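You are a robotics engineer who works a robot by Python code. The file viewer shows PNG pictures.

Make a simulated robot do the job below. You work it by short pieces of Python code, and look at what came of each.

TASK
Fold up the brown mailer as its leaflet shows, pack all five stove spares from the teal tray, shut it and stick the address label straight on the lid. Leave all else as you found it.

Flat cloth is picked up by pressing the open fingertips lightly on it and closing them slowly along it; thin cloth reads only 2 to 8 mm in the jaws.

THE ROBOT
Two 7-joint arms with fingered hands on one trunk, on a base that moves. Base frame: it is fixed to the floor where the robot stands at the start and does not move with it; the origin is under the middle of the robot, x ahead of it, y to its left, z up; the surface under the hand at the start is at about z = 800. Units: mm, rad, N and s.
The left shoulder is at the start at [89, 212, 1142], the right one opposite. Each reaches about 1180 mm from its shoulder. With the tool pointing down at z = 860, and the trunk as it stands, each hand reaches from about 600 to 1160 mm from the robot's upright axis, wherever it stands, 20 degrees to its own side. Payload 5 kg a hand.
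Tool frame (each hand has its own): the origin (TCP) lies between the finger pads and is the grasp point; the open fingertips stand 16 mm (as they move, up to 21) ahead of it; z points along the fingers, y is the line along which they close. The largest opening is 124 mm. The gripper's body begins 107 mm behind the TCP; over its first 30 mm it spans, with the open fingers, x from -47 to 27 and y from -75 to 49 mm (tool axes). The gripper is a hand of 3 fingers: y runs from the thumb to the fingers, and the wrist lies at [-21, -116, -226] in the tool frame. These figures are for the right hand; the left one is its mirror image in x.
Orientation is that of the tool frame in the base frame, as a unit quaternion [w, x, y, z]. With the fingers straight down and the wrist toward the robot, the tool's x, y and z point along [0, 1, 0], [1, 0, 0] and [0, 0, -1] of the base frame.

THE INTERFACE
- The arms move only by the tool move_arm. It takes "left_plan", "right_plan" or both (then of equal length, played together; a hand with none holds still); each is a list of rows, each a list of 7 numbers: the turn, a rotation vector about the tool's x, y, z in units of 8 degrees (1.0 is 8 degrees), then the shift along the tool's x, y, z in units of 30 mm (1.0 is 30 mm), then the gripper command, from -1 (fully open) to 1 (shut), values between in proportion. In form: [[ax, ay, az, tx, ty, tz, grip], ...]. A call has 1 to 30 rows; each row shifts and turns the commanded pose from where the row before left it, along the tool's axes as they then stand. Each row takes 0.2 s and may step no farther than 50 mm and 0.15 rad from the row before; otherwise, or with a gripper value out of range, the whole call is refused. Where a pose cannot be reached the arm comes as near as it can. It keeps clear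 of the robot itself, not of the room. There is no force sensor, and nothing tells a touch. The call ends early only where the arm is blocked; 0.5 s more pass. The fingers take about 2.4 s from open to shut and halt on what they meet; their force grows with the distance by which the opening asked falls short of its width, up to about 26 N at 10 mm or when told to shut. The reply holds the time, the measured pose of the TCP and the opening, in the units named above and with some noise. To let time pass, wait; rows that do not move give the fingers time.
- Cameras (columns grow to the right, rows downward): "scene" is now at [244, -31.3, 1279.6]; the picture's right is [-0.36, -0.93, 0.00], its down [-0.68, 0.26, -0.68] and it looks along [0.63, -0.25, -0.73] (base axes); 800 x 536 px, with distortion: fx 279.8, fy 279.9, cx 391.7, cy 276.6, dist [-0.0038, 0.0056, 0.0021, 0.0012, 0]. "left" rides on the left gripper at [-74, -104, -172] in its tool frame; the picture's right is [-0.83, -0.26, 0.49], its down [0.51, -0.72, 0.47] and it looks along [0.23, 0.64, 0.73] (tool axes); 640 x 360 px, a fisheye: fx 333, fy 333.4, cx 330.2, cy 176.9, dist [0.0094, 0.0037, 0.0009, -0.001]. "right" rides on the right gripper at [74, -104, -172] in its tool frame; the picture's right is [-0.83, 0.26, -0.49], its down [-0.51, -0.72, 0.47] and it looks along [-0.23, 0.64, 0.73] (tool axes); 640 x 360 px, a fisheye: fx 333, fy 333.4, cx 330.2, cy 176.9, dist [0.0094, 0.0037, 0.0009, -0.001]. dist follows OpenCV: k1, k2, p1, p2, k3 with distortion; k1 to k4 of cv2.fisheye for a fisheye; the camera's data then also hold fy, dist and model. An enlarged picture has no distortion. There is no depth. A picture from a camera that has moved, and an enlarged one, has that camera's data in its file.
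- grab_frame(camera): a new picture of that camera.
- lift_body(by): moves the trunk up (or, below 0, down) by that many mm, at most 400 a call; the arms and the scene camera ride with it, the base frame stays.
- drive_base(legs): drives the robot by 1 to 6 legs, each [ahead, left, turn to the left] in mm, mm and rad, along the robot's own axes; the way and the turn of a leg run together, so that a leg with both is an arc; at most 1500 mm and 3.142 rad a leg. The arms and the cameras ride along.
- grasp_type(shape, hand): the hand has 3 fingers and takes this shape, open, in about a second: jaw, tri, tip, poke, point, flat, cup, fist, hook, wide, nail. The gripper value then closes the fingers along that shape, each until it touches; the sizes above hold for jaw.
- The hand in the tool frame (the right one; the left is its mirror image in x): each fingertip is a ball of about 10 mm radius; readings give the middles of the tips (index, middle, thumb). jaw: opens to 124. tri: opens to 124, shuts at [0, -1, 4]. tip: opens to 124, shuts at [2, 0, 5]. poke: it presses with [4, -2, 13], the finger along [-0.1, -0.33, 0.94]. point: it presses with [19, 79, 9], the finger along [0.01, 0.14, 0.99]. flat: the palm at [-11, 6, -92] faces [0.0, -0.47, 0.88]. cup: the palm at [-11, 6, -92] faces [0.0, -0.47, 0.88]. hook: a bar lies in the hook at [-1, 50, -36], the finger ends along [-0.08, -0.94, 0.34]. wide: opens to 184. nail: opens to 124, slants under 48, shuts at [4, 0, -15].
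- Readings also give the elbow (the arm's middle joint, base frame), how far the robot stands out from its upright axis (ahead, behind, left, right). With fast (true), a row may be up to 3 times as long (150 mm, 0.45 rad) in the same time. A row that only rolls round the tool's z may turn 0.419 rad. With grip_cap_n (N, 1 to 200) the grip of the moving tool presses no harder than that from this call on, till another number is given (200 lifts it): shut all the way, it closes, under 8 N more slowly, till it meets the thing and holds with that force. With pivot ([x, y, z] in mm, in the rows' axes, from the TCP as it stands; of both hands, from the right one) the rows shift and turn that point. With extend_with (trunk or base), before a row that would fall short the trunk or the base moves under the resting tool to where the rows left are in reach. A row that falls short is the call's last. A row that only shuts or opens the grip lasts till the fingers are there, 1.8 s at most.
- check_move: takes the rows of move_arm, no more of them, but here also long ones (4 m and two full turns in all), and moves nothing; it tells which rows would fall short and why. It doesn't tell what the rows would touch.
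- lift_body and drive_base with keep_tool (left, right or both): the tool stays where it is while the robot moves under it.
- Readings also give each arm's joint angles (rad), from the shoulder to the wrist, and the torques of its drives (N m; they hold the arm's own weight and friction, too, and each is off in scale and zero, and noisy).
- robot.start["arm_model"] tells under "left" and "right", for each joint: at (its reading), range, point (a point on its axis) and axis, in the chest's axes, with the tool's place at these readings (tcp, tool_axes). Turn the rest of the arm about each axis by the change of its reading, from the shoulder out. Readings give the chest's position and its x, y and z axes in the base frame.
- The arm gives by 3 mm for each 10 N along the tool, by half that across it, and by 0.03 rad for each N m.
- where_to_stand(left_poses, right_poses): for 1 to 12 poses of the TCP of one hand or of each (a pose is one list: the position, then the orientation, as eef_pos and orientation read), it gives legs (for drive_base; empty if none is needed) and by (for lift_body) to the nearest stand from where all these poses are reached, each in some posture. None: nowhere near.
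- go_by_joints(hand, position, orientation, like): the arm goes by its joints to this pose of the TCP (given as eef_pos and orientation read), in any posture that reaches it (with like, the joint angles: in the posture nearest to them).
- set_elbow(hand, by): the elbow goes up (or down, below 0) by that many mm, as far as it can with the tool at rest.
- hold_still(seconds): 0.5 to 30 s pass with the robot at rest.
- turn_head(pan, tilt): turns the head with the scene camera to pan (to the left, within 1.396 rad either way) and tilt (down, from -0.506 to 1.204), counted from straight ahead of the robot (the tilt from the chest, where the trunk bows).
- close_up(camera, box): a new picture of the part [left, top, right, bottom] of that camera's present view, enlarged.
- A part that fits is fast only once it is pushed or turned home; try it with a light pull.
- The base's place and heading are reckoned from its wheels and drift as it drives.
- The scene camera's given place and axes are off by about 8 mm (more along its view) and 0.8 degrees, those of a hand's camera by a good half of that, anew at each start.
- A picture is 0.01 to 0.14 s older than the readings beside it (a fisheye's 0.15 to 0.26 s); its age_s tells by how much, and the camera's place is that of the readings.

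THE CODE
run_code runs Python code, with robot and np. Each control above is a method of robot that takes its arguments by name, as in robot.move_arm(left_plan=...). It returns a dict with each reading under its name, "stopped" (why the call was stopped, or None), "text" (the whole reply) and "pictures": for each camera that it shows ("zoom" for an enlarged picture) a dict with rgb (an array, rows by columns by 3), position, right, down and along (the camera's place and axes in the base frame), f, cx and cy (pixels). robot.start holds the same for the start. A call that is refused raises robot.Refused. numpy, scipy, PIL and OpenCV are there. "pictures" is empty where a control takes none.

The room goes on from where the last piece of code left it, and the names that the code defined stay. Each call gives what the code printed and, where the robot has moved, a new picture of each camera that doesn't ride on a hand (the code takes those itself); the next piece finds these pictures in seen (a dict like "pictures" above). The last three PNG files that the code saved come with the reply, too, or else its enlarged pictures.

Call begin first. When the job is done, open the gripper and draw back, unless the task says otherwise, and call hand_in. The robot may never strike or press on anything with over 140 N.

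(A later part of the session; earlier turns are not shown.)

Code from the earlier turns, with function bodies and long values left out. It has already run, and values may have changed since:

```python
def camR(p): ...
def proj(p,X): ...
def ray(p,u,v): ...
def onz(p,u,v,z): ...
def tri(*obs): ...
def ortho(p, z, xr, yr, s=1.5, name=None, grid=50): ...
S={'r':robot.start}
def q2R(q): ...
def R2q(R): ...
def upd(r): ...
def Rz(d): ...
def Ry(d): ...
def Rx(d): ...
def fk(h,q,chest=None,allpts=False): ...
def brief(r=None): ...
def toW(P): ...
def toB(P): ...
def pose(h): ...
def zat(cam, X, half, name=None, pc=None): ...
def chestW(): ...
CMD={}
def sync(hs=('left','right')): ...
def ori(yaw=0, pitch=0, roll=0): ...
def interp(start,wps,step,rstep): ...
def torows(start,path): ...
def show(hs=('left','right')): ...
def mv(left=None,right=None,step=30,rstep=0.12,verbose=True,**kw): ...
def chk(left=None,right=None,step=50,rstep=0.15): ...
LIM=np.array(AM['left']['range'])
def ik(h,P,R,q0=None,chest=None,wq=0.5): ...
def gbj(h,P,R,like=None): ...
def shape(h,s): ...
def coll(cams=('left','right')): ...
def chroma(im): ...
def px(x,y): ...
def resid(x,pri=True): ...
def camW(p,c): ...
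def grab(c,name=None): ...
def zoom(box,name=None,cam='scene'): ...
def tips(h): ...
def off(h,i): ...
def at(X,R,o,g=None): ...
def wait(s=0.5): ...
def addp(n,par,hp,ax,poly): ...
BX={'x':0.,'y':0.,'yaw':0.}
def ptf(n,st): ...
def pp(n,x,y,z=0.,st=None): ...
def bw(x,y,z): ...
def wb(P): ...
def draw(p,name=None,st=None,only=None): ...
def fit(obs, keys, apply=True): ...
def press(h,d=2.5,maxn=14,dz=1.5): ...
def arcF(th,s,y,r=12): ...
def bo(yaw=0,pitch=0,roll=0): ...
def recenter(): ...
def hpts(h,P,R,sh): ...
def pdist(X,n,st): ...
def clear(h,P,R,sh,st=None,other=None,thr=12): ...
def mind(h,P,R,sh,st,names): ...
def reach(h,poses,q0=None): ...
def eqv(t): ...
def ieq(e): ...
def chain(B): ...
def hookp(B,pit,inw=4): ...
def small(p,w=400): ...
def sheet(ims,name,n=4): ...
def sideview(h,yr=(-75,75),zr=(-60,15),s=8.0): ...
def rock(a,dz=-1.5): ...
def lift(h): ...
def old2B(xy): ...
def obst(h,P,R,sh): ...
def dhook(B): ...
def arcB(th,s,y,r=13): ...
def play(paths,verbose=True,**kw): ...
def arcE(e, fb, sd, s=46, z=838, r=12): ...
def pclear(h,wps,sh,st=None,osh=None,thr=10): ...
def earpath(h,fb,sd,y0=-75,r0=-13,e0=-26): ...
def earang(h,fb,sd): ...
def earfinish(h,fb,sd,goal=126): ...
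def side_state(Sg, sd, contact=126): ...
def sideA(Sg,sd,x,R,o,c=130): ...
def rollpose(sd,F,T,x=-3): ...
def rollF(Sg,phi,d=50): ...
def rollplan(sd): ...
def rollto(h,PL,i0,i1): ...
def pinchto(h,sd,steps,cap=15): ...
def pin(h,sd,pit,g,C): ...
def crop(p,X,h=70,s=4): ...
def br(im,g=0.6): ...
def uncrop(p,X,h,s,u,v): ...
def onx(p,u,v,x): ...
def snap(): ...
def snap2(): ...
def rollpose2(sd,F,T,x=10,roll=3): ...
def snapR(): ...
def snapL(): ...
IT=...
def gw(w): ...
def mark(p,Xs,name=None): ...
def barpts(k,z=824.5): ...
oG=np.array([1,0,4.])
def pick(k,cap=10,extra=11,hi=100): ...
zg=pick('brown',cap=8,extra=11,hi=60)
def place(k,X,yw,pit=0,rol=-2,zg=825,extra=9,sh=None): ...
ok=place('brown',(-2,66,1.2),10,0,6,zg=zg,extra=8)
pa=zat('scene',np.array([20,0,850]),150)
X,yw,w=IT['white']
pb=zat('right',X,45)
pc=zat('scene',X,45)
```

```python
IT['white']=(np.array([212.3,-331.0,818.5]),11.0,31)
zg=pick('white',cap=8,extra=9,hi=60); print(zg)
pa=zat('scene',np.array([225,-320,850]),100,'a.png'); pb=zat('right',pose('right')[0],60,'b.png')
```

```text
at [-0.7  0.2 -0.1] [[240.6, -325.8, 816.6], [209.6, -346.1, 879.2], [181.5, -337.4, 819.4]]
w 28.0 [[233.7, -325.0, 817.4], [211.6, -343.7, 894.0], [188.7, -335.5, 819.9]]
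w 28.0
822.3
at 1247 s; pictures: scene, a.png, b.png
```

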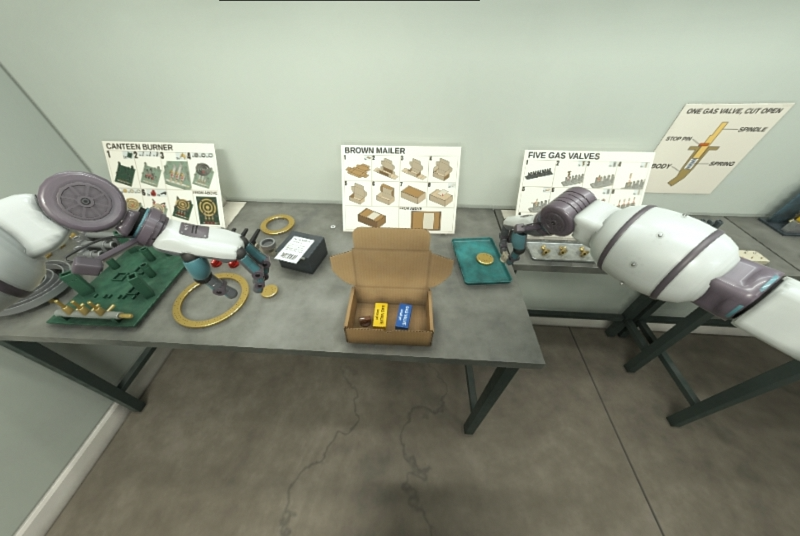

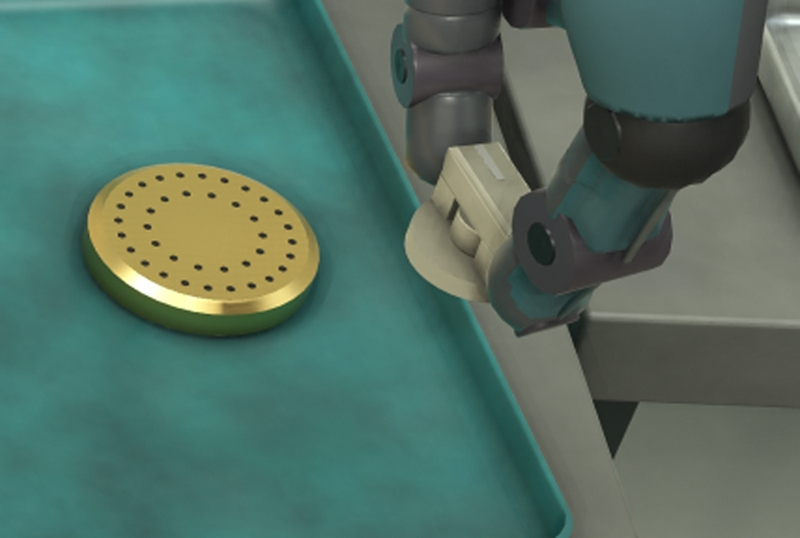

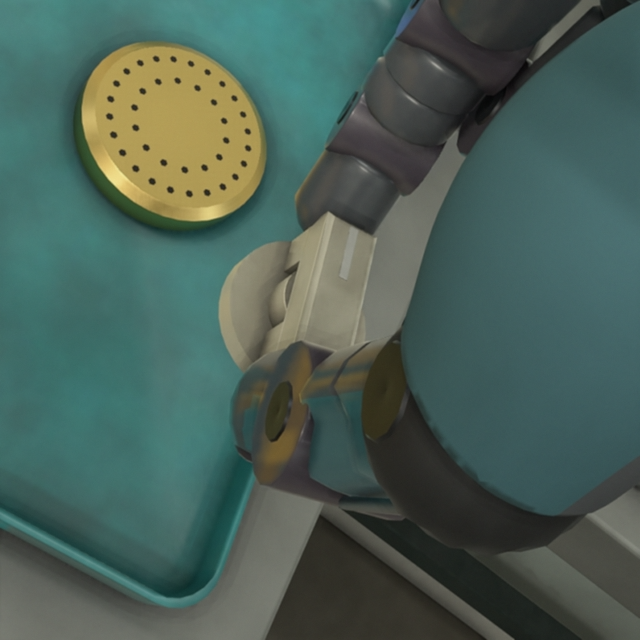

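```python
for X,yw,pit,rol in (((-2,-73,819),5,0,-6),((-2,-73,819),8,0,-7),((-2,-73,819),2,0,-8)):
    a=at(bw(*X),ori(yw+BX['yaw'],pit,rol),oG,gw(37)); print(X,yw,pit,rol,clear('right',a[0],a[1],gw(37),thr=9))
ok=place('white',(-2,-73,1.0),6,0,-6,zg=zg,extra=6)
if ok:
    mv(right=[(np.array([-35,-230,950.]),ori(30),None),(np.array([100,-300,950.]),ori(30),None)],step=22,verbose=False); wait(.5)
pa=zat('scene',np.array([20,0,850]),150); draw(pa,'a.png',only=['base','F','B'])
```

```text
(-2, -73, 819) 5 0 -6 Ir/m2:3 Ir/m1:4 base/i2:5 B/m0:6 B/m1:6 eBr/m2:6 lid/m0:6 lid/m1:6 base/m2:7 base/t2:7 eBr/m1:7 table/i2:7 F/t0:8 F/t1:8 Ir/m0:8 Ur/m0:8 Ur/m1:8
(-2, -73, 819) 8 0 -7 Ir/m2:4 base/i2:4 B/m0:6 B/m1:6 lid/m0:6 lid/m1:6 Ir/m1:7 base/t2:7 eBr/m2:7 table/i2:7 F/t0:8 F/t1:8 base/m2:8
(-2, -73, 819) 2 0 -8 Ir/m2:2 Ir/m1:3 base/i2:4 eBr/m2:5 eBr/m1:6 B/m0:7 B/m1:7 Ir/m0:7 Ur/m0:7 Ur/m1:7 base/t2:7 lid/m0:7 lid/m1:7 table/i2:7 F/t0:8 F/t1:8 base/m2:8
Ir/m2:4@[ -4. -66. 859.] | Ur/m2:5@[ -4. -66. 859.] | eBr/m2:6@[ -4. -66. 859.] | lid/m0:10@[ -4. -66. 859.] | eFr/t2:11@[ -4. -66. 859.] | Sr/m2:12@[ -4. -66. 859.] | table/i2:43@[ -4. -66. 859.] | tray/i2:44@[ 213. -329.  894.] | other:i0/cam:210@[-16. -58. 929.]
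err [-1.6  0.3  3.2] w 28.0
down [ -1.4 -74.4 818.7] want 819.5999999999999 w 28.0
at 1269 s; pictures: scene, a.png
```

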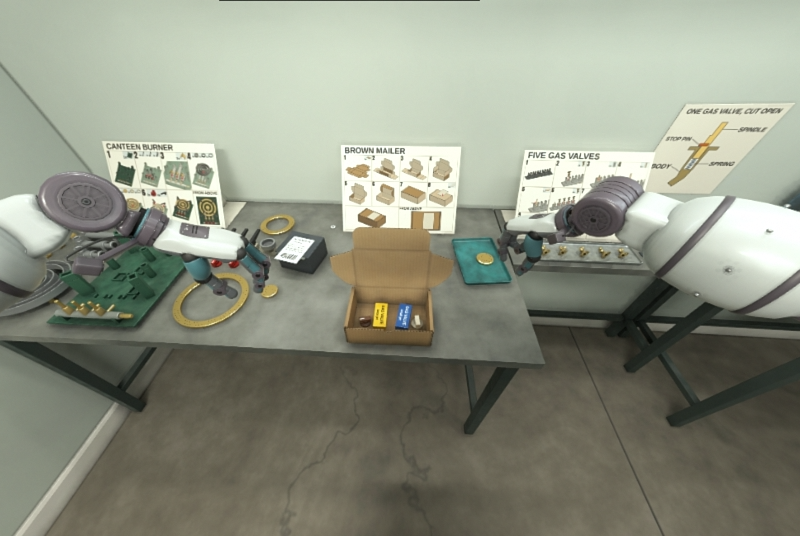

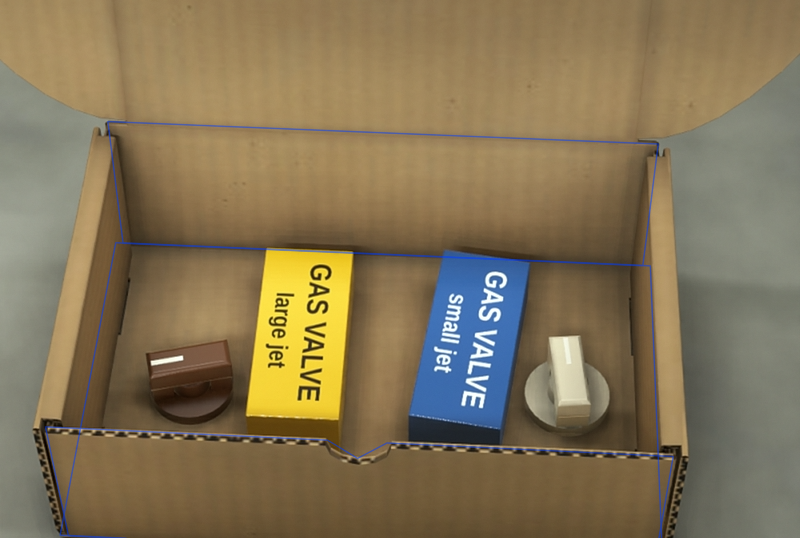

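```python
mv(right=(None,None,-0.5),verbose=False,grip_cap_n=200); shape('right','jaw'); oG=np.array([-4,0,4.])
X=IT['disc'][0]
mv(right=at(X+[0,0,70],ori(15),oG,gw(70)),step=22); wait(.8)
pb=zat('right',X,55); pc=zat('scene',X,55)
ring=[np.array([X[0]+28*np.cos(a),X[1]+28*np.sin(a),812.]) for a in np.arange(0,6.28,0.785)]+[np.array([X[0],X[1],816.])]
sheet([mark(pb,ring),mark(pc,ring)],'b.png',2)
```

```text
right jaw [[7.4, 71.1, 3.8], [-15.9, 62.3, 4.7], [0.4, -71.4, 2.4]] 109.8 None
R P [ 271.6 -286.3  891.6] err [-1.7 -0.7  4.1] aerr [0.2 0.  0.2] w 70.1 jaw elb [-224. -553. 1137.] q [ 1.46  0.81 -1.16  1.38  1.   -0.94  0.4 ]
at 1274 s; pictures: scene, b.png
```

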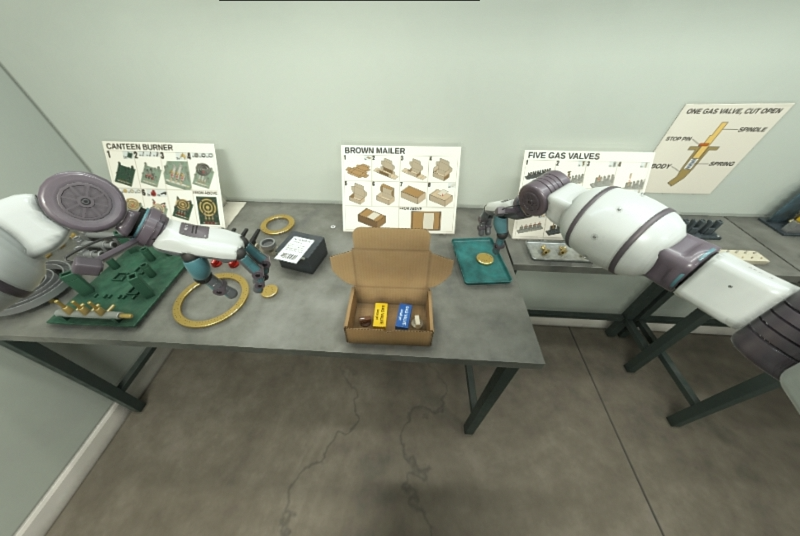

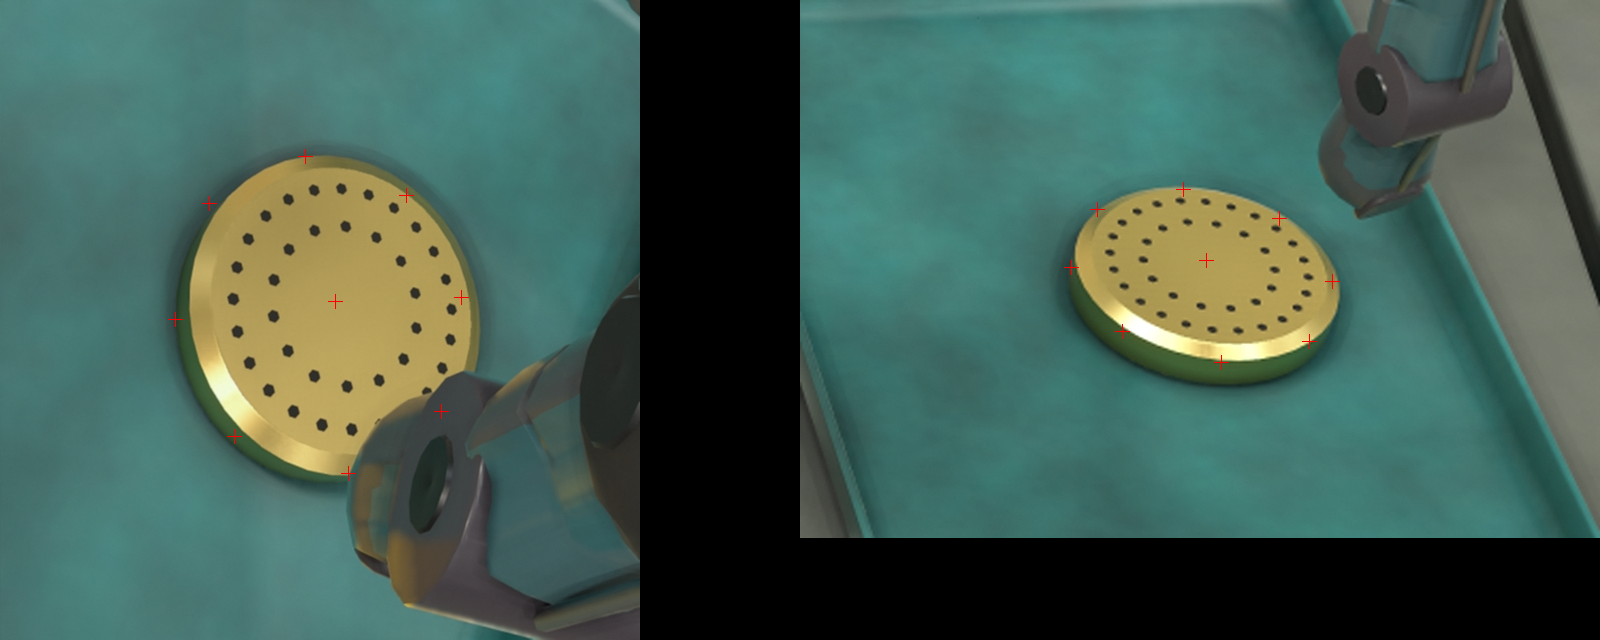

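```python
X=np.array([273.8,-290.5,813.]); IT['disc']=(X,15,56); R=ori(15,3,0)
mv(right=at(X+[0,0,25],R,oG,gw(68)),step=12,verbose=False); wait(.5)
e=pose('right')[0]-CMD['right'][0]; print(e)
mv(right=at(X-e+[0,0,1.5],R,oG),step=5,verbose=False); wait(.5); print(tips('right').round(1))
P,R_=CMD['right']; mv(right=(P+[0,0,-2.5],R_),verbose=False); wait(.5); print(tips('right').round(1))
mv(right=(None,None,1.0),verbose=False,grip_cap_n=14); wait(.8)
print('w',S['r']['right_gripper_width'],tips('right').round(1).tolist()); zg=pose('right')[0][2]
P,R_=CMD['right']; mv(right=(P+[0,0,14],R_),step=2.5,verbose=False); wait(1.0)
print('w',S['r']['right_gripper_width'],tips('right').round(1).tolist())
pb=zat('right',X,55,'b.png'); pc=zat('scene',X,55,'a.png')
```

```text
[-2.83 -1.85  3.51]
[[ 313.5 -266.3  818. ]
 [ 320.1 -290.9  818.8]
 [ 231.3 -298.6  816.9]]
[[ 314.6 -266.9  818.2]
 [ 321.3 -291.6  819.1]
 [ 231.6 -299.3  817.3]]
w 43.3 [[295.9, -271.1, 818.6], [304.9, -292.6, 818.1], [236.3, -296.8, 817.0]]
w 27.8 [[286.6, -273.1, 828.0], [299.2, -294.6, 828.1], [249.1, -294.0, 826.6]]
at 1288 s; pictures: scene, b.png, a.png
```

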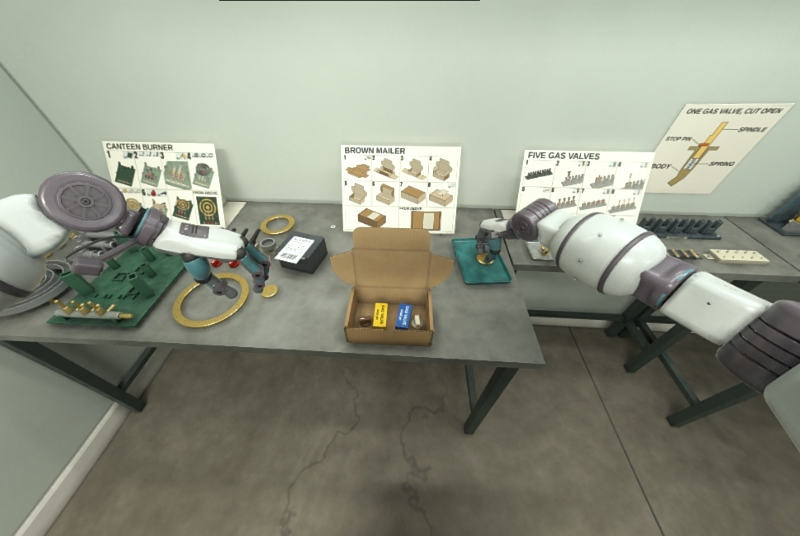

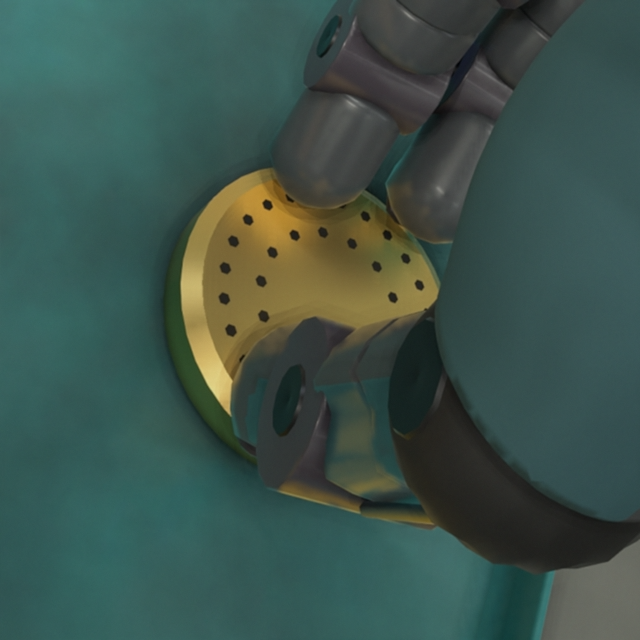

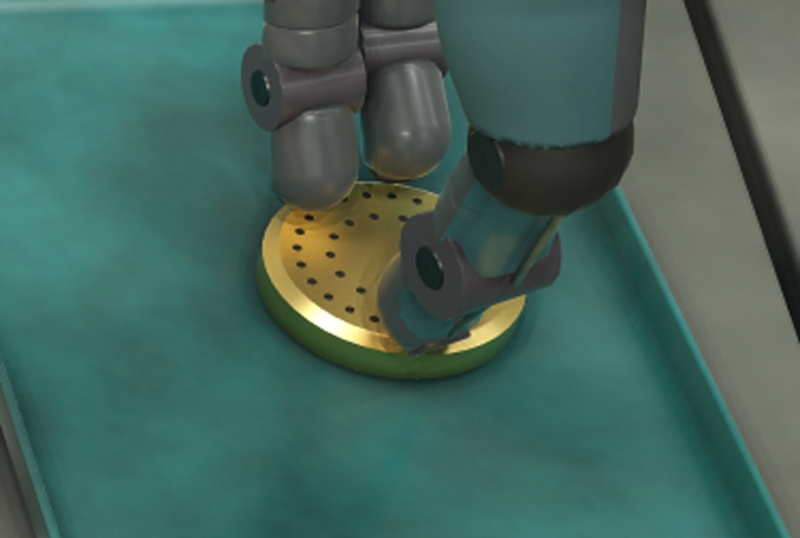

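```python
mv(right=(None,None,gw(70)),verbose=False,grip_cap_n=200)
mv(right=at(X+[0,-10,75],ori(15),oG),step=12,verbose=False); wait(.5)
pb=zat('right',X,55,'b.png'); pc=zat('scene',X,55,'a.png')
shape('right','nail')
for w in (90,75,66,58,50,44):
    mv(right=(None,None,gw(w)),verbose=False); wait(.5); print(w,S['r']['right_gripper_width'],[off('right',i).tolist() for i in (0,2)])
mv(right=(None,None,gw(56)),verbose=False); wait(.5)
pd=zat('left',pose('right')[0],60,'c.png')
```

```text
right nail [[0.0, 67.6, 4.3], [-13.6, -4.1, -54.8], [0.1, -71.8, 1.7]] 120.9 None
90 88.8 [[0.2, 53.4, 5.9], [0.2, -55.1, 3.8]]
75 74.5 [[0.2, 47.8, 5.0], [0.0, -47.6, 3.6]]
66 70.0 [[1.2, 32.4, 1.6], [0.9, -33.2, 2.4]]
58 58.1 [[1.1, 39.5, -7.1], [0.9, -38.9, -8.3]]
50 50.0 [[2.7, 35.0, -13.2], [3.3, -36.3, -15.5]]
44 44.4 [[3.1, 32.1, -14.0], [2.9, -32.4, -17.4]]
at 1306 s; pictures: scene, b.png, a.png, c.png
```

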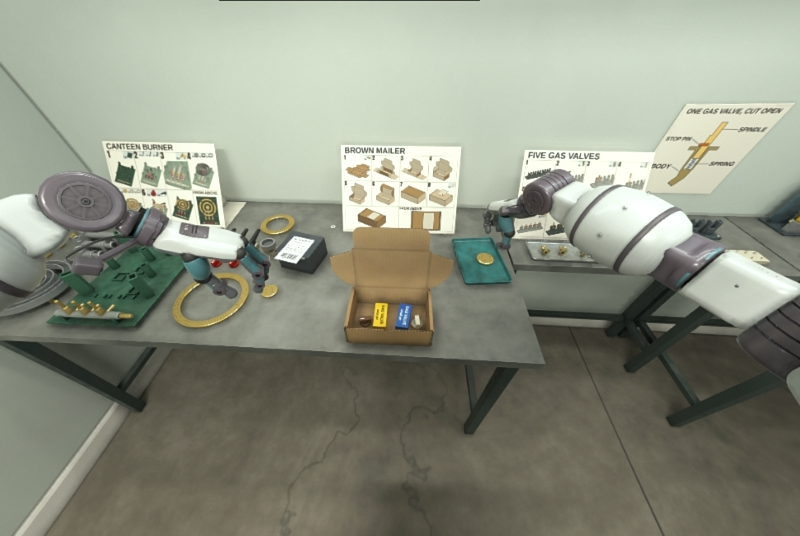

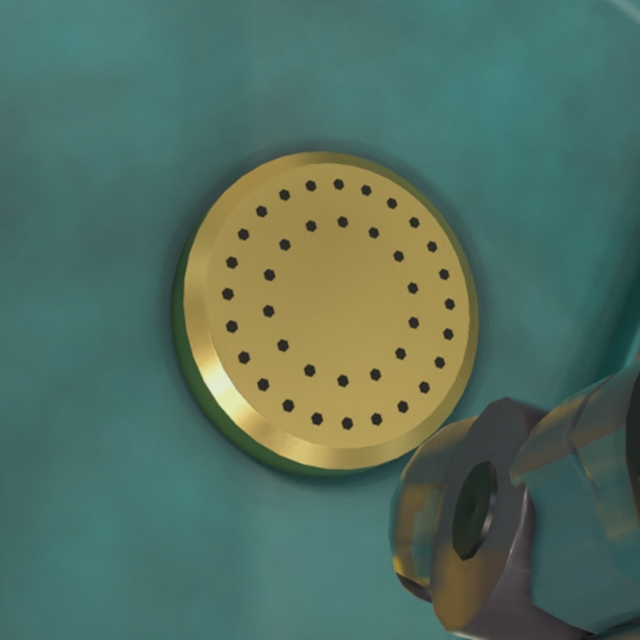

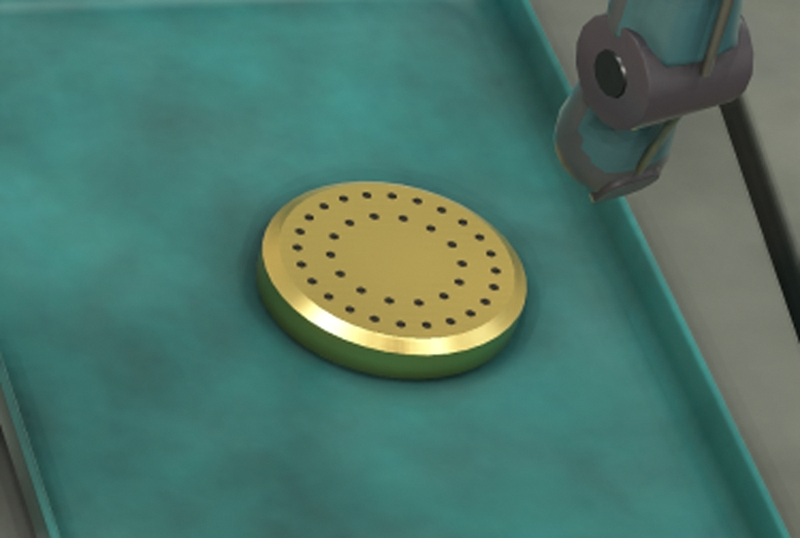

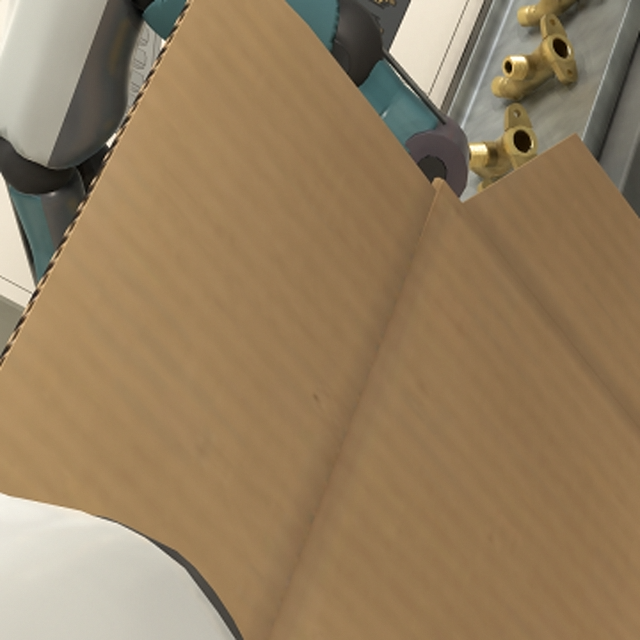

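```python
Ct,r=tri((pb,339,304),(pc,396,260)); print(Ct,r)
# side wall in scene view
for nm,(u,v) in (('bottom',(412,379)),('wall top',(410,355)),('top edge',(408,338))):
    d=ray(pc,u,v); o_=pc['position']; dh=d[:2]/np.linalg.norm(d[:2])
    for rr in (28,25):
        q=Ct[:2]-rr*dh; t=((q-o_[:2])@dh)/np.linalg.norm(d[:2]); print(nm,rr,(o_+t*d)[2].round(1))
mv(right=(np.array([200,-280,900.]),ori(68),gw(60)),step=15,verbose=False); wait(1.0)
ims=[]
for w in (64,60,56,50):
    mv(right=(None,None,gw(w)),verbose=False); wait(.8); print(w,S['r']['right_gripper_width'],[off('right',i).tolist() for i in (0,2)])
    p=zat('scene',pose('right')[0]+[0,0,15],60); ims.append(p['rgb'][100:440,100:700])
sheet(ims,'a.png',2)
```

```text
[ 273.84 -290.85  814.38] [0.1 0.1]
bottom 28 807.4
bottom 25 804.8
wall top 28 813.7
wall top 25 811.1
top edge 28 818.0
top edge 25 815.5
64 63.9 [[-0.4, 42.4, -1.8], [0.8, -42.4, -3.6]]
60 60.2 [[0.7, 39.5, -5.0], [0.3, -41.3, -6.1]]
56 55.8 [[1.6, 37.2, -8.4], [1.5, -38.7, -9.0]]
50 49.6 [[2.7, 34.6, -12.5], [2.3, -36.2, -15.3]]
at 1315 s; pictures: scene, a.png
```

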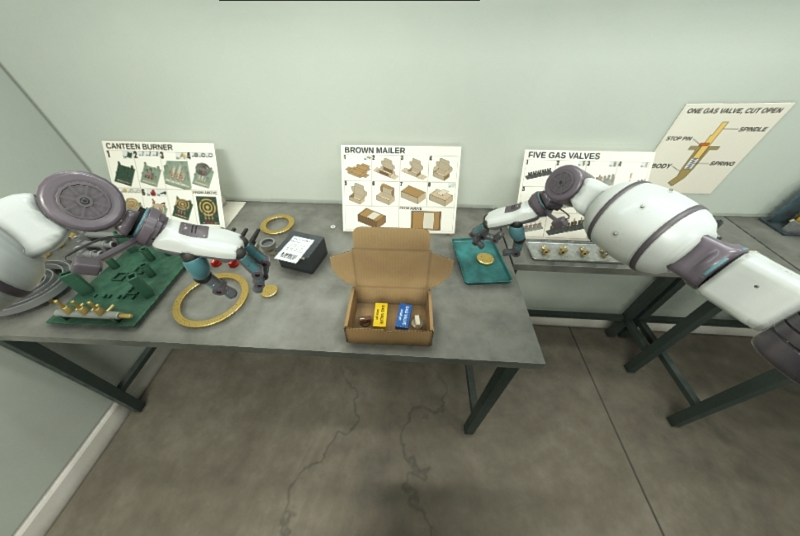

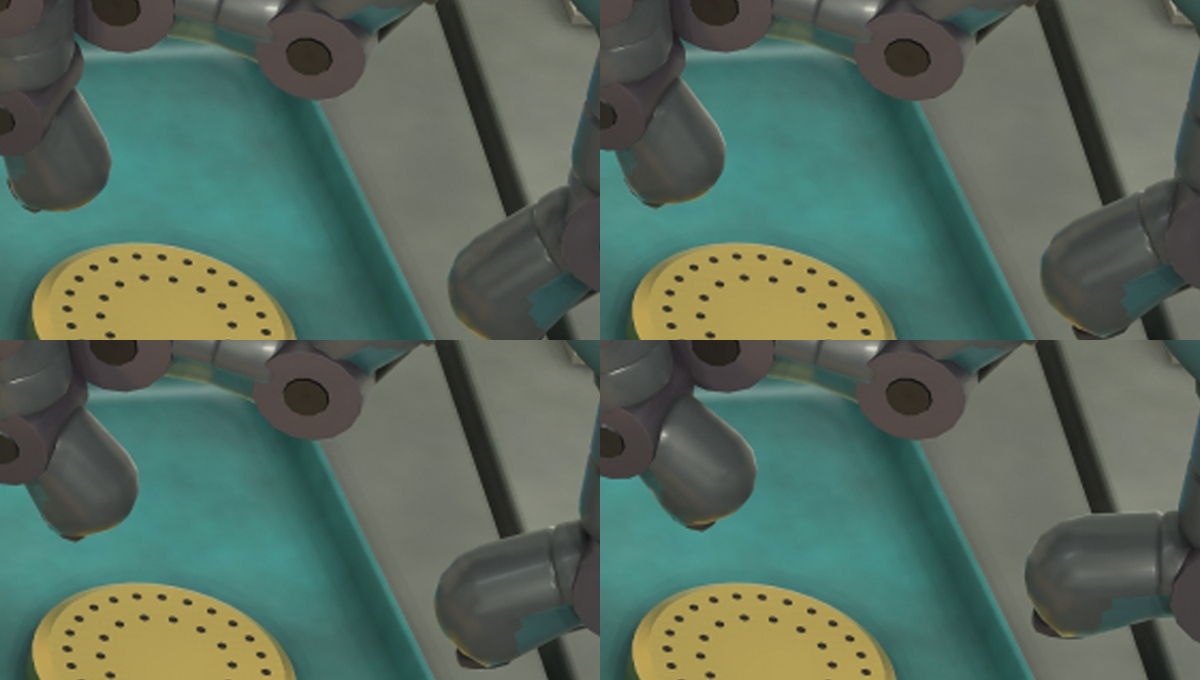

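```python
rim=np.array([[158,-206],[176,-359],[392,-331],[372,-180]],float)
def rimd(P,R,g):
    Xp,r,nm=hpts('right',np.array(P,float),R,g); best=(1e9,'')
    for i in range(4):
        a=np.r_[rim[i],816.5]; b=np.r_[rim[(i+1)%4],816.5]; t=np.clip((Xp-a)@(b-a)/((b-a)@(b-a)),0,1); d=np.linalg.norm(Xp-a-t[:,None]*(b-a),axis=1)-r-1
        if d.min()<best[0]: best=(round(d.min(),1),nm[d.argmin()])
    fl={n:round(min(Xp[i,2]-r[i]-806 for i in range(len(nm)) if nm[i]==n),1) for n in set(nm)}
    return best,sorted(fl.items(),key=lambda t:t[1])[:5]
oG=np.array([1,0,4.]); X=np.array([273.8,-290.8,816.])
for yw,rol in ((45,-35),(45,-45),(30,-40),(60,-40)):
    a=at(X,ori(yw,0,rol),oG,gw(68)); print(yw,rol,rimd(*a),clear('right',*a,thr=40)); reach('right',[a],S['r']['right_joint angles'])
for rol in (-35,-45):
    a=at(bw(10,-6,836),ori(91,0,rol),oG,gw(64)); print(clear('right',*a,thr=20)); reach('right',[a],[1.3,.7,-1.4,2.1,.5,-.7,0])
```

```text
45 -35 ((np.float64(17.3), 't2'), [('i2', np.float64(-4.7)), ('i1', np.float64(1.2)), ('t2', np.float64(1.3)), ('m2', np.float64(9.0)), ('t1', np.float64(16.7))]) table/i2:1
[ 273. -290.  820.] e 0.0 [ 1.17  0.73 -0.94  1.47  0.5  -0.84 -0.15] elb [-260. -532. 1042.] wr [ 112. -292. 1017.]
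45 -45 ((np.float64(17.6), 't2'), [('i2', np.float64(-5.7)), ('i1', np.float64(-1.6)), ('t2', np.float64(1.3)), ('m2', np.float64(11.3)), ('t1', np.float64(14.0))]) table/i2:0
[ 272. -289.  820.] e 0.0 [ 1.09  0.7  -0.88  1.52  0.23 -0.85 -0.11] elb [-275. -521. 1014.] wr [  88. -269.  994.]
30 -40 ((np.float64(27.2), 't2'), [('i2', np.float64(-5.2)), ('i1', np.float64(-0.2)), ('t2', np.float64(1.3)), ('m2', np.float64(10.2)), ('t1', np.float64(15.5))]) table/i2:0 Dr/cam:27
[ 273. -289.  820.] e 0.0 [ 1.21  0.67 -1.02  1.47  0.2  -1.04  0.2 ] elb [-241. -506. 1038.] wr [ 108. -236. 1006.]
60 -40 ((np.float64(9.5), 't2'), [('i2', np.float64(-5.2)), ('i1', np.float64(-0.2)), ('t2', np.float64(1.3)), ('m2', np.float64(10.2)), ('t1', np.float64(15.5))]) table/i2:0
[ 272. -290.  820.] e 0.0 [ 1.15  0.78 -0.93  1.47  0.68 -0.66 -0.5 ] elb [-276. -552. 1047.] wr [ 103. -326. 1006.]
F/i0:11 base/i2:18 table/i2:21
[  5.   2. 840.] e 0.0 [ 1.4   0.77 -1.5   2.04  0.58 -0.72 -0.19] elb [-226. -537. 1099.] wr [-105. -115. 1037.]
F/i0:-3 F/t0:10 F/t1:16 F/palm:17 base/i2:17 table/i2:20
[  4.   2. 840.] e 0.0 [ 1.29  0.78 -1.45  2.08  0.28 -0.73 -0.13] elb [-249. -542. 1068.] wr [-138. -116. 1014.]
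at 1315 s; pictures: none, as the robot has not moved
```

```python
mv(right=(None,None,-0.6),verbose=False); shape('right','jaw'); shape('right','tip')
R=ori(42,0,-42)
mv(right=at(X+[-10,10,70],R,oG,gw(66)),step=15,rstep=0.1,verbose=False)
mv(right=at(X+[0,0,22],R,oG),step=10,verbose=False); wait(.6)
def tipm(h='right',n=3):
    T=[]
    for i in range(n): wait(.5); T.append(tips(h))
    return np.mean(T,0)
t=tipm(); print(t.round(1)); e=(t[0]+t[2])/2-(X+[0,0,22]); print(e)
for dz in (3,0,-3,-6):
    mv(right=at(X-e+[0,0,dz],R,oG),step=4,verbose=False); t=tipm(n=2); print(dz,t[[0,2]].round(1).tolist())
pc=zat('scene',X,55,'a.png'); pb=zat('right',X,50,'b.png')
```

```text
right jaw [[8.8, 69.3, 5.4], [-16.2, 68.6, 5.0], [-0.1, -71.7, 2.2]] 117.4 None
right tip [[0.9, 66.1, 5.0], [-13.7, -4.5, -54.0], [-0.1, -71.7, 2.2]] 112.9 None
[[ 303.3 -265.2  839.9]
 [ 248.3 -272.5  893.9]
 [ 239.5 -322.1  840.3]]
[-2.43 -2.88  2.06]
3 [[306.6, -262.8, 818.9], [242.7, -319.6, 819.5]]
0 [[306.3, -262.0, 817.2], [242.4, -318.8, 817.7]]
-3 [[306.2, -260.4, 815.9], [241.9, -318.1, 816.8]]
-6 [[305.8, -260.5, 815.0], [241.4, -317.4, 817.5]]
at 1332 s; pictures: scene, a.png, b.png
```

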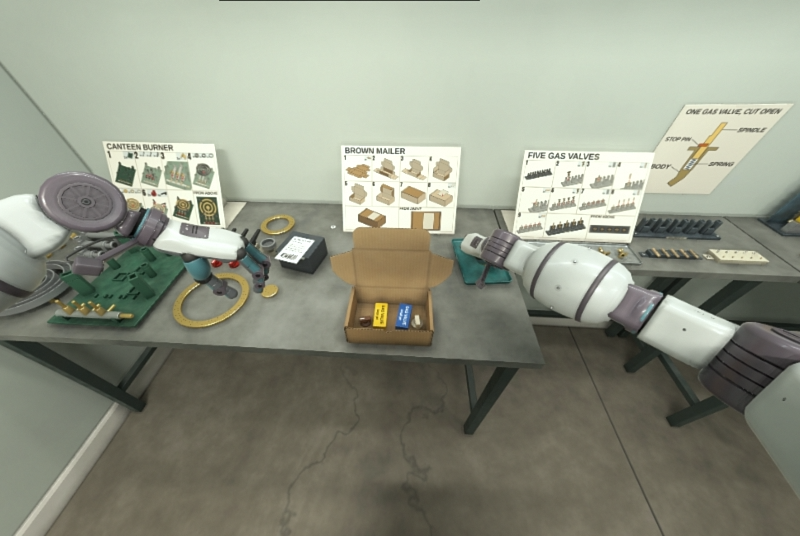

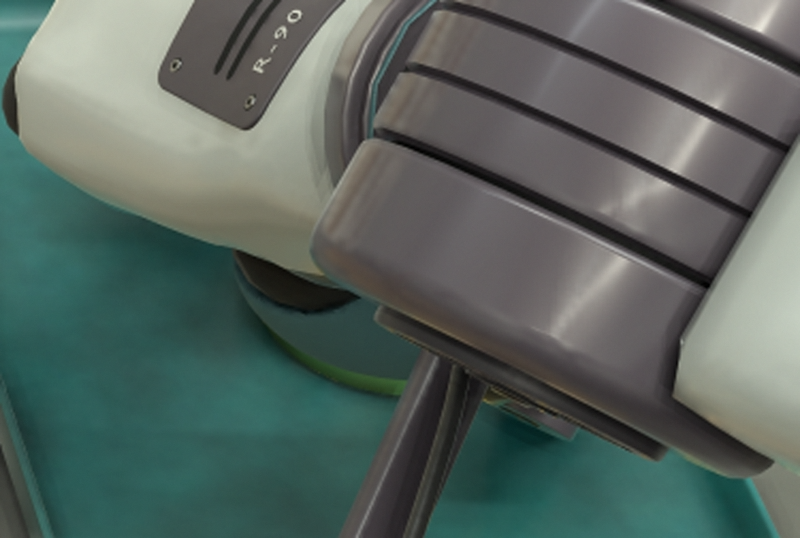

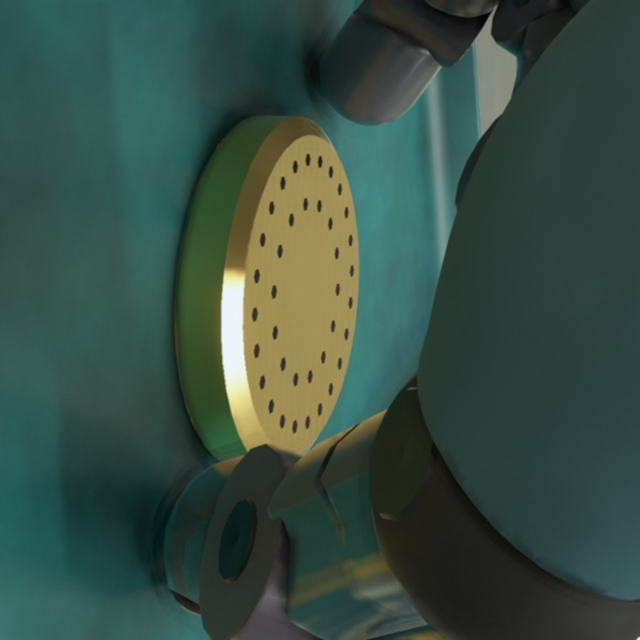

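```python
mv(right=at(X-e+[0,0,-3],R,oG),step=4,verbose=False)
mv(right=(None,None,1.0),verbose=False,grip_cap_n=8); wait(1.5)
t=tipm(n=2); print('w',S['r']['right_gripper_width'],t[[0,2]].round(1).tolist(),np.linalg.norm(t[0]-t[2])); zg=(t[0][2]+t[2][2])/2
ims=[zat('right',X,50)['rgb']]
P,R_=CMD['right']; mv(right=(P+[0,0,12],R_),step=3,verbose=False)
for i in range(2):
    wait(1.5); t=tipm(n=2); print('w',S['r']['right_gripper_width'],t[[0,2]].round(1).tolist(),np.linalg.norm(t[0]-t[2]))
    ims.append(zat('right',X,50)['rgb'])
sheet([i[80:620,120:520] for i in ims],'a.png',3)
```

```text
w 45.4 [[298.2, -266.9, 816.0], [248.4, -312.1, 819.7]] 67.29701086806743
w 3.1 [[274.3, -285.2, 824.4], [263.3, -296.3, 829.7]] 16.48908730039356
w 3.1 [[274.3, -285.2, 824.4], [263.3, -296.3, 829.7]] 16.48908730039356
at 1344 s; pictures: scene, a.png
```

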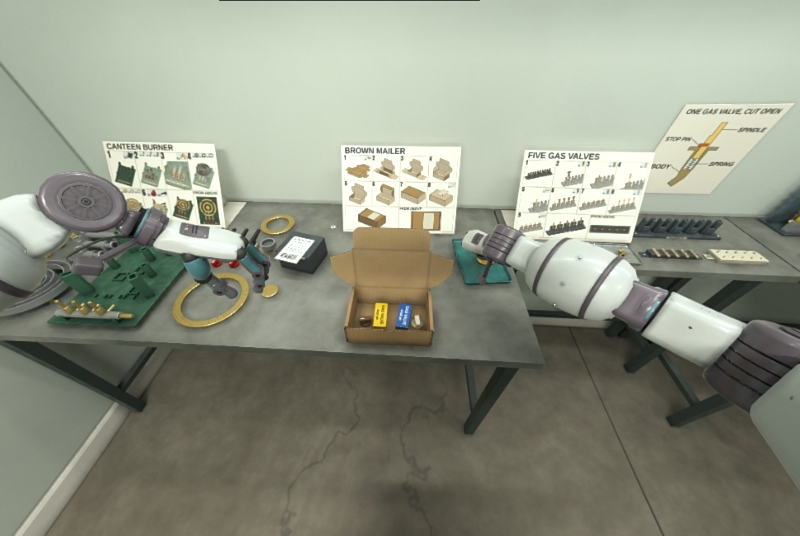

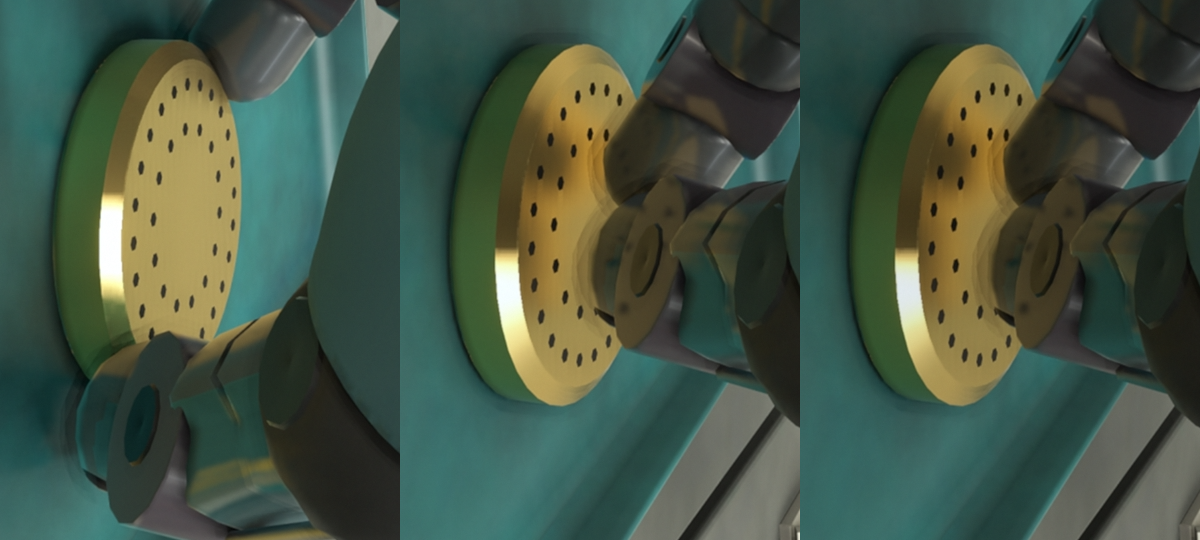

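```python
mv(right=(None,None,gw(68)),verbose=False,grip_cap_n=200); wait(.5)
P,R_=CMD['right']; mv(right=(P+[0,0,25],R_),step=8,verbose=False); wait(.5)
print([off('right',i) for i in range(3)])
pb=zat('right',X,50,'b.png')
for yw,rol in ((42,-55),(42,-62),(55,-60),(65,-60)):
    a=at(X,ori(yw,0,rol),oG,gw(68)); 
    Xp,r,nm=hpts('right',a[0],a[1],a[2]); cam=[(Xp[i].round(),r[i]) for i in range(len(nm)) if nm[i]=='cam']
    print(yw,rol,rimd(*a),clear('right',*a,thr=40),cam); reach('right',[a],S['r']['right_joint angles'])
```

```text
[array([ 0.4, 43.2,  5.5]), array([-12.6,  -4.2, -57.6]), array([  0.5, -45.3,   4.5])]
42 -55 ((np.float64(18.4), 'i0'), [('i2', np.float64(-6.4)), ('i1', np.float64(-4.4)), ('t2', np.float64(1.2)), ('i0', np.float64(6.9)), ('t1', np.float64(10.8))]) table/i2:-1 Dr/wrist:38 [(array([  61., -222.,  857.]), np.float64(25.0)), (array([  61., -222.,  857.]), np.float64(25.0))]
[ 272. -289.  819.] e 0.0 [ 1.26  0.75 -1.24  1.52 -0.03 -0.91  0.26] elb [-246. -532. 1064.] wr [  71. -238.  966.]
42 -62 ((np.float64(9.7), 'i0'), [('i2', np.float64(-6.9)), ('i1', np.float64(-6.3)), ('t2', np.float64(1.1)), ('i0', np.float64(1.7)), ('cam', np.float64(2.5))]) table/i2:-1 Dr/wrist:27 [(array([  59., -219.,  833.]), np.float64(25.0)), (array([  59., -219.,  833.]), np.float64(25.0))]
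[ 272. -289.  819.] e 0.0 [ 1.24  0.73 -1.26  1.52 -0.19 -0.95  0.3 ] elb [-248. -525. 1054.] wr [  59. -225.  943.]
55 -60 ((np.float64(12.3), 't2'), [('i2', np.float64(-6.8)), ('i1', np.float64(-5.8)), ('t2', np.float64(1.1)), ('i0', np.float64(3.2)), ('t1', np.float64(9.0))]) table/i2:-1 [(array([  49., -270.,  840.]), np.float64(25.0)), (array([  49., -270.,  840.]), np.float64(25.0))]
[ 271. -289.  819.] e 0.0 [ 1.21  0.81 -1.22  1.55 -0.11 -0.67  0.17] elb [-270. -558. 1064.] wr [  54. -278.  950.]
65 -60 ((np.float64(7.7), 't2'), [('i2', np.float64(-6.8)), ('i1', np.float64(-5.8)), ('t2', np.float64(1.1)), ('i0', np.float64(3.2)), ('t1', np.float64(9.0))]) table/i2:-1 [(array([  49., -309.,  840.]), np.float64(25.0)), (array([  49., -309.,  840.]), np.float64(25.0))]
[ 271. -290.  819.] e 0.0 [ 1.21  0.86 -1.22  1.54 -0.03 -0.46  0.05] elb [-282. -576. 1074.] wr [  55. -316.  950.]
at 1347 s; pictures: scene, b.png
```

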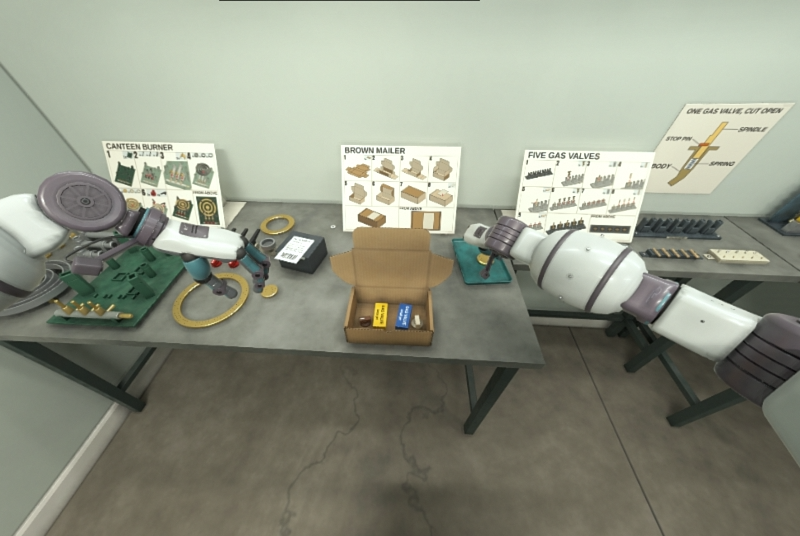

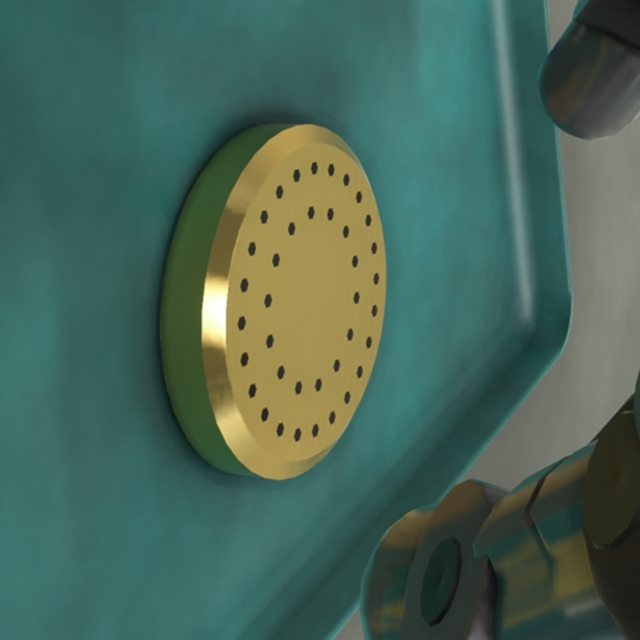

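```python
print(onz(pb,311,303,814.4),onz(pb,311,303,815.5))
Xd=onz(pb,311,303,814.8); X=np.array([Xd[0],Xd[1],816.]); X[:2]=0.5*(X[:2]+np.array([273.8,-290.8]))
R=ori(52,2,-58)
mv(right=at(X+[0,0,24],R,oG,gw(66)),step=8,rstep=0.08,verbose=False); wait(.6)
t=tipm(); print(t.round(1)); e=(t[0]+t[2])/2-(X+[0,0,24]); print(e)
for dz in (4,0,-3,-6):
    mv(right=at(X-e+[0,0,dz],R,oG),step=4,verbose=False); t=tipm(n=2); print(dz,t[[0,2]].round(1).tolist())
pb=zat('right',X,50,'b.png')
```

```text
[ 270.74 -289.19  814.4 ] [ 268.92 -288.63  815.5 ]
[[ 296.  -257.   843.7]
 [ 231.3 -267.1  886.9]
 [ 244.1 -325.1  843.1]]
[-1.86 -1.18  3.37]
4 [[298.7, -257.3, 819.6], [246.8, -325.4, 819.0]]
0 [[299.2, -256.5, 815.9], [247.3, -324.6, 815.3]]
-3 [[299.1, -256.4, 813.9], [248.0, -324.5, 814.4]]
-6 [[298.9, -255.9, 812.4], [247.2, -324.0, 814.6]]
at 1359 s; pictures: scene, b.png
```

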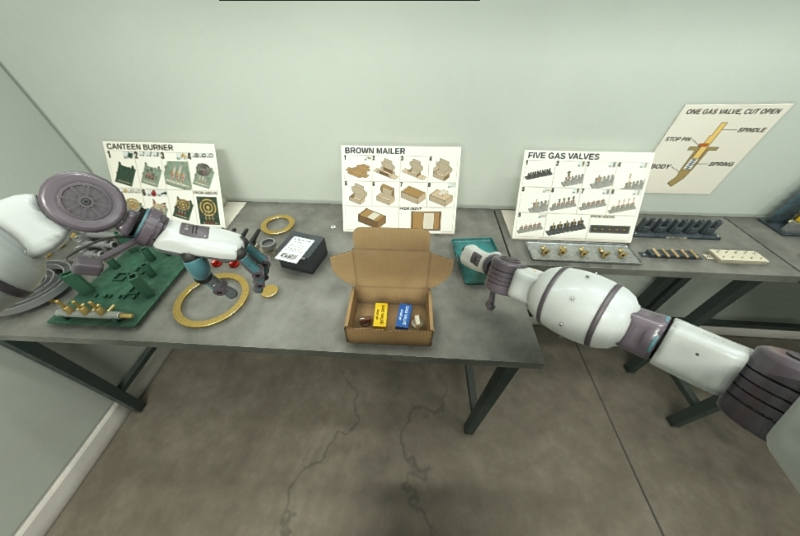

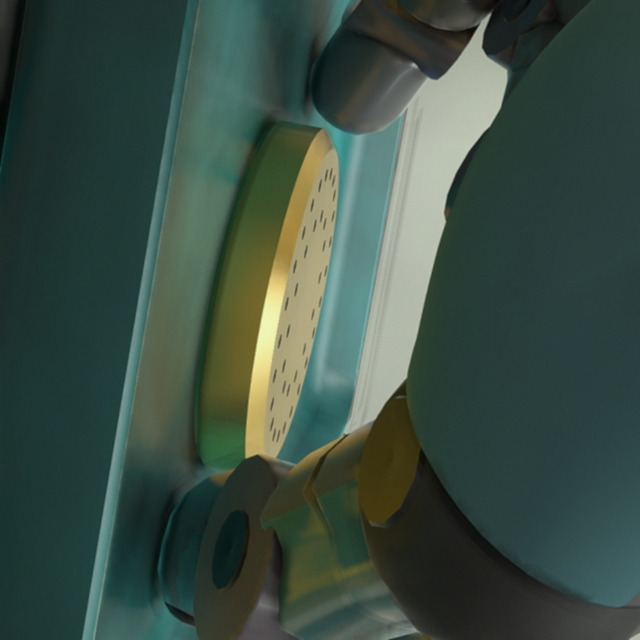

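```python
mv(right=at(X-e+[0,0,-5],R,oG),step=4,verbose=False)
mv(right=(None,None,1.0),verbose=False,grip_cap_n=6); wait(1.5)
t=tipm(n=2); print('w',S['r']['right_gripper_width'],t[[0,2]].round(1).tolist(),np.linalg.norm(t[0]-t[2])); zg=(t[0][2]+t[2][2])/2
ims=[zat('right',X,50)['rgb']]
P,R_=CMD['right']; mv(right=(P+[0,0,13],R_),step=3,verbose=False)
for i in range(2):
    wait(1.5); t=tipm(n=2); print('w',S['r']['right_gripper_width'],t[[0,2]].round(1).tolist(),np.linalg.norm(t[0]-t[2]))
    ims.append(zat('right',X,50)['rgb'])
sheet([i[40:620,120:520] for i in ims],'a.png',3)
```

```text
w 51.1 [[293.5, -260.5, 813.5], [252.1, -317.0, 814.9]] 70.04484277946523
w 29.8 [[287.0, -270.4, 822.0], [259.1, -304.7, 825.5]] 44.355157535511026
w 29.8 [[287.0, -270.4, 822.0], [259.1, -304.7, 825.5]] 44.355157535511026
at 1370 s; pictures: scene, a.png
```

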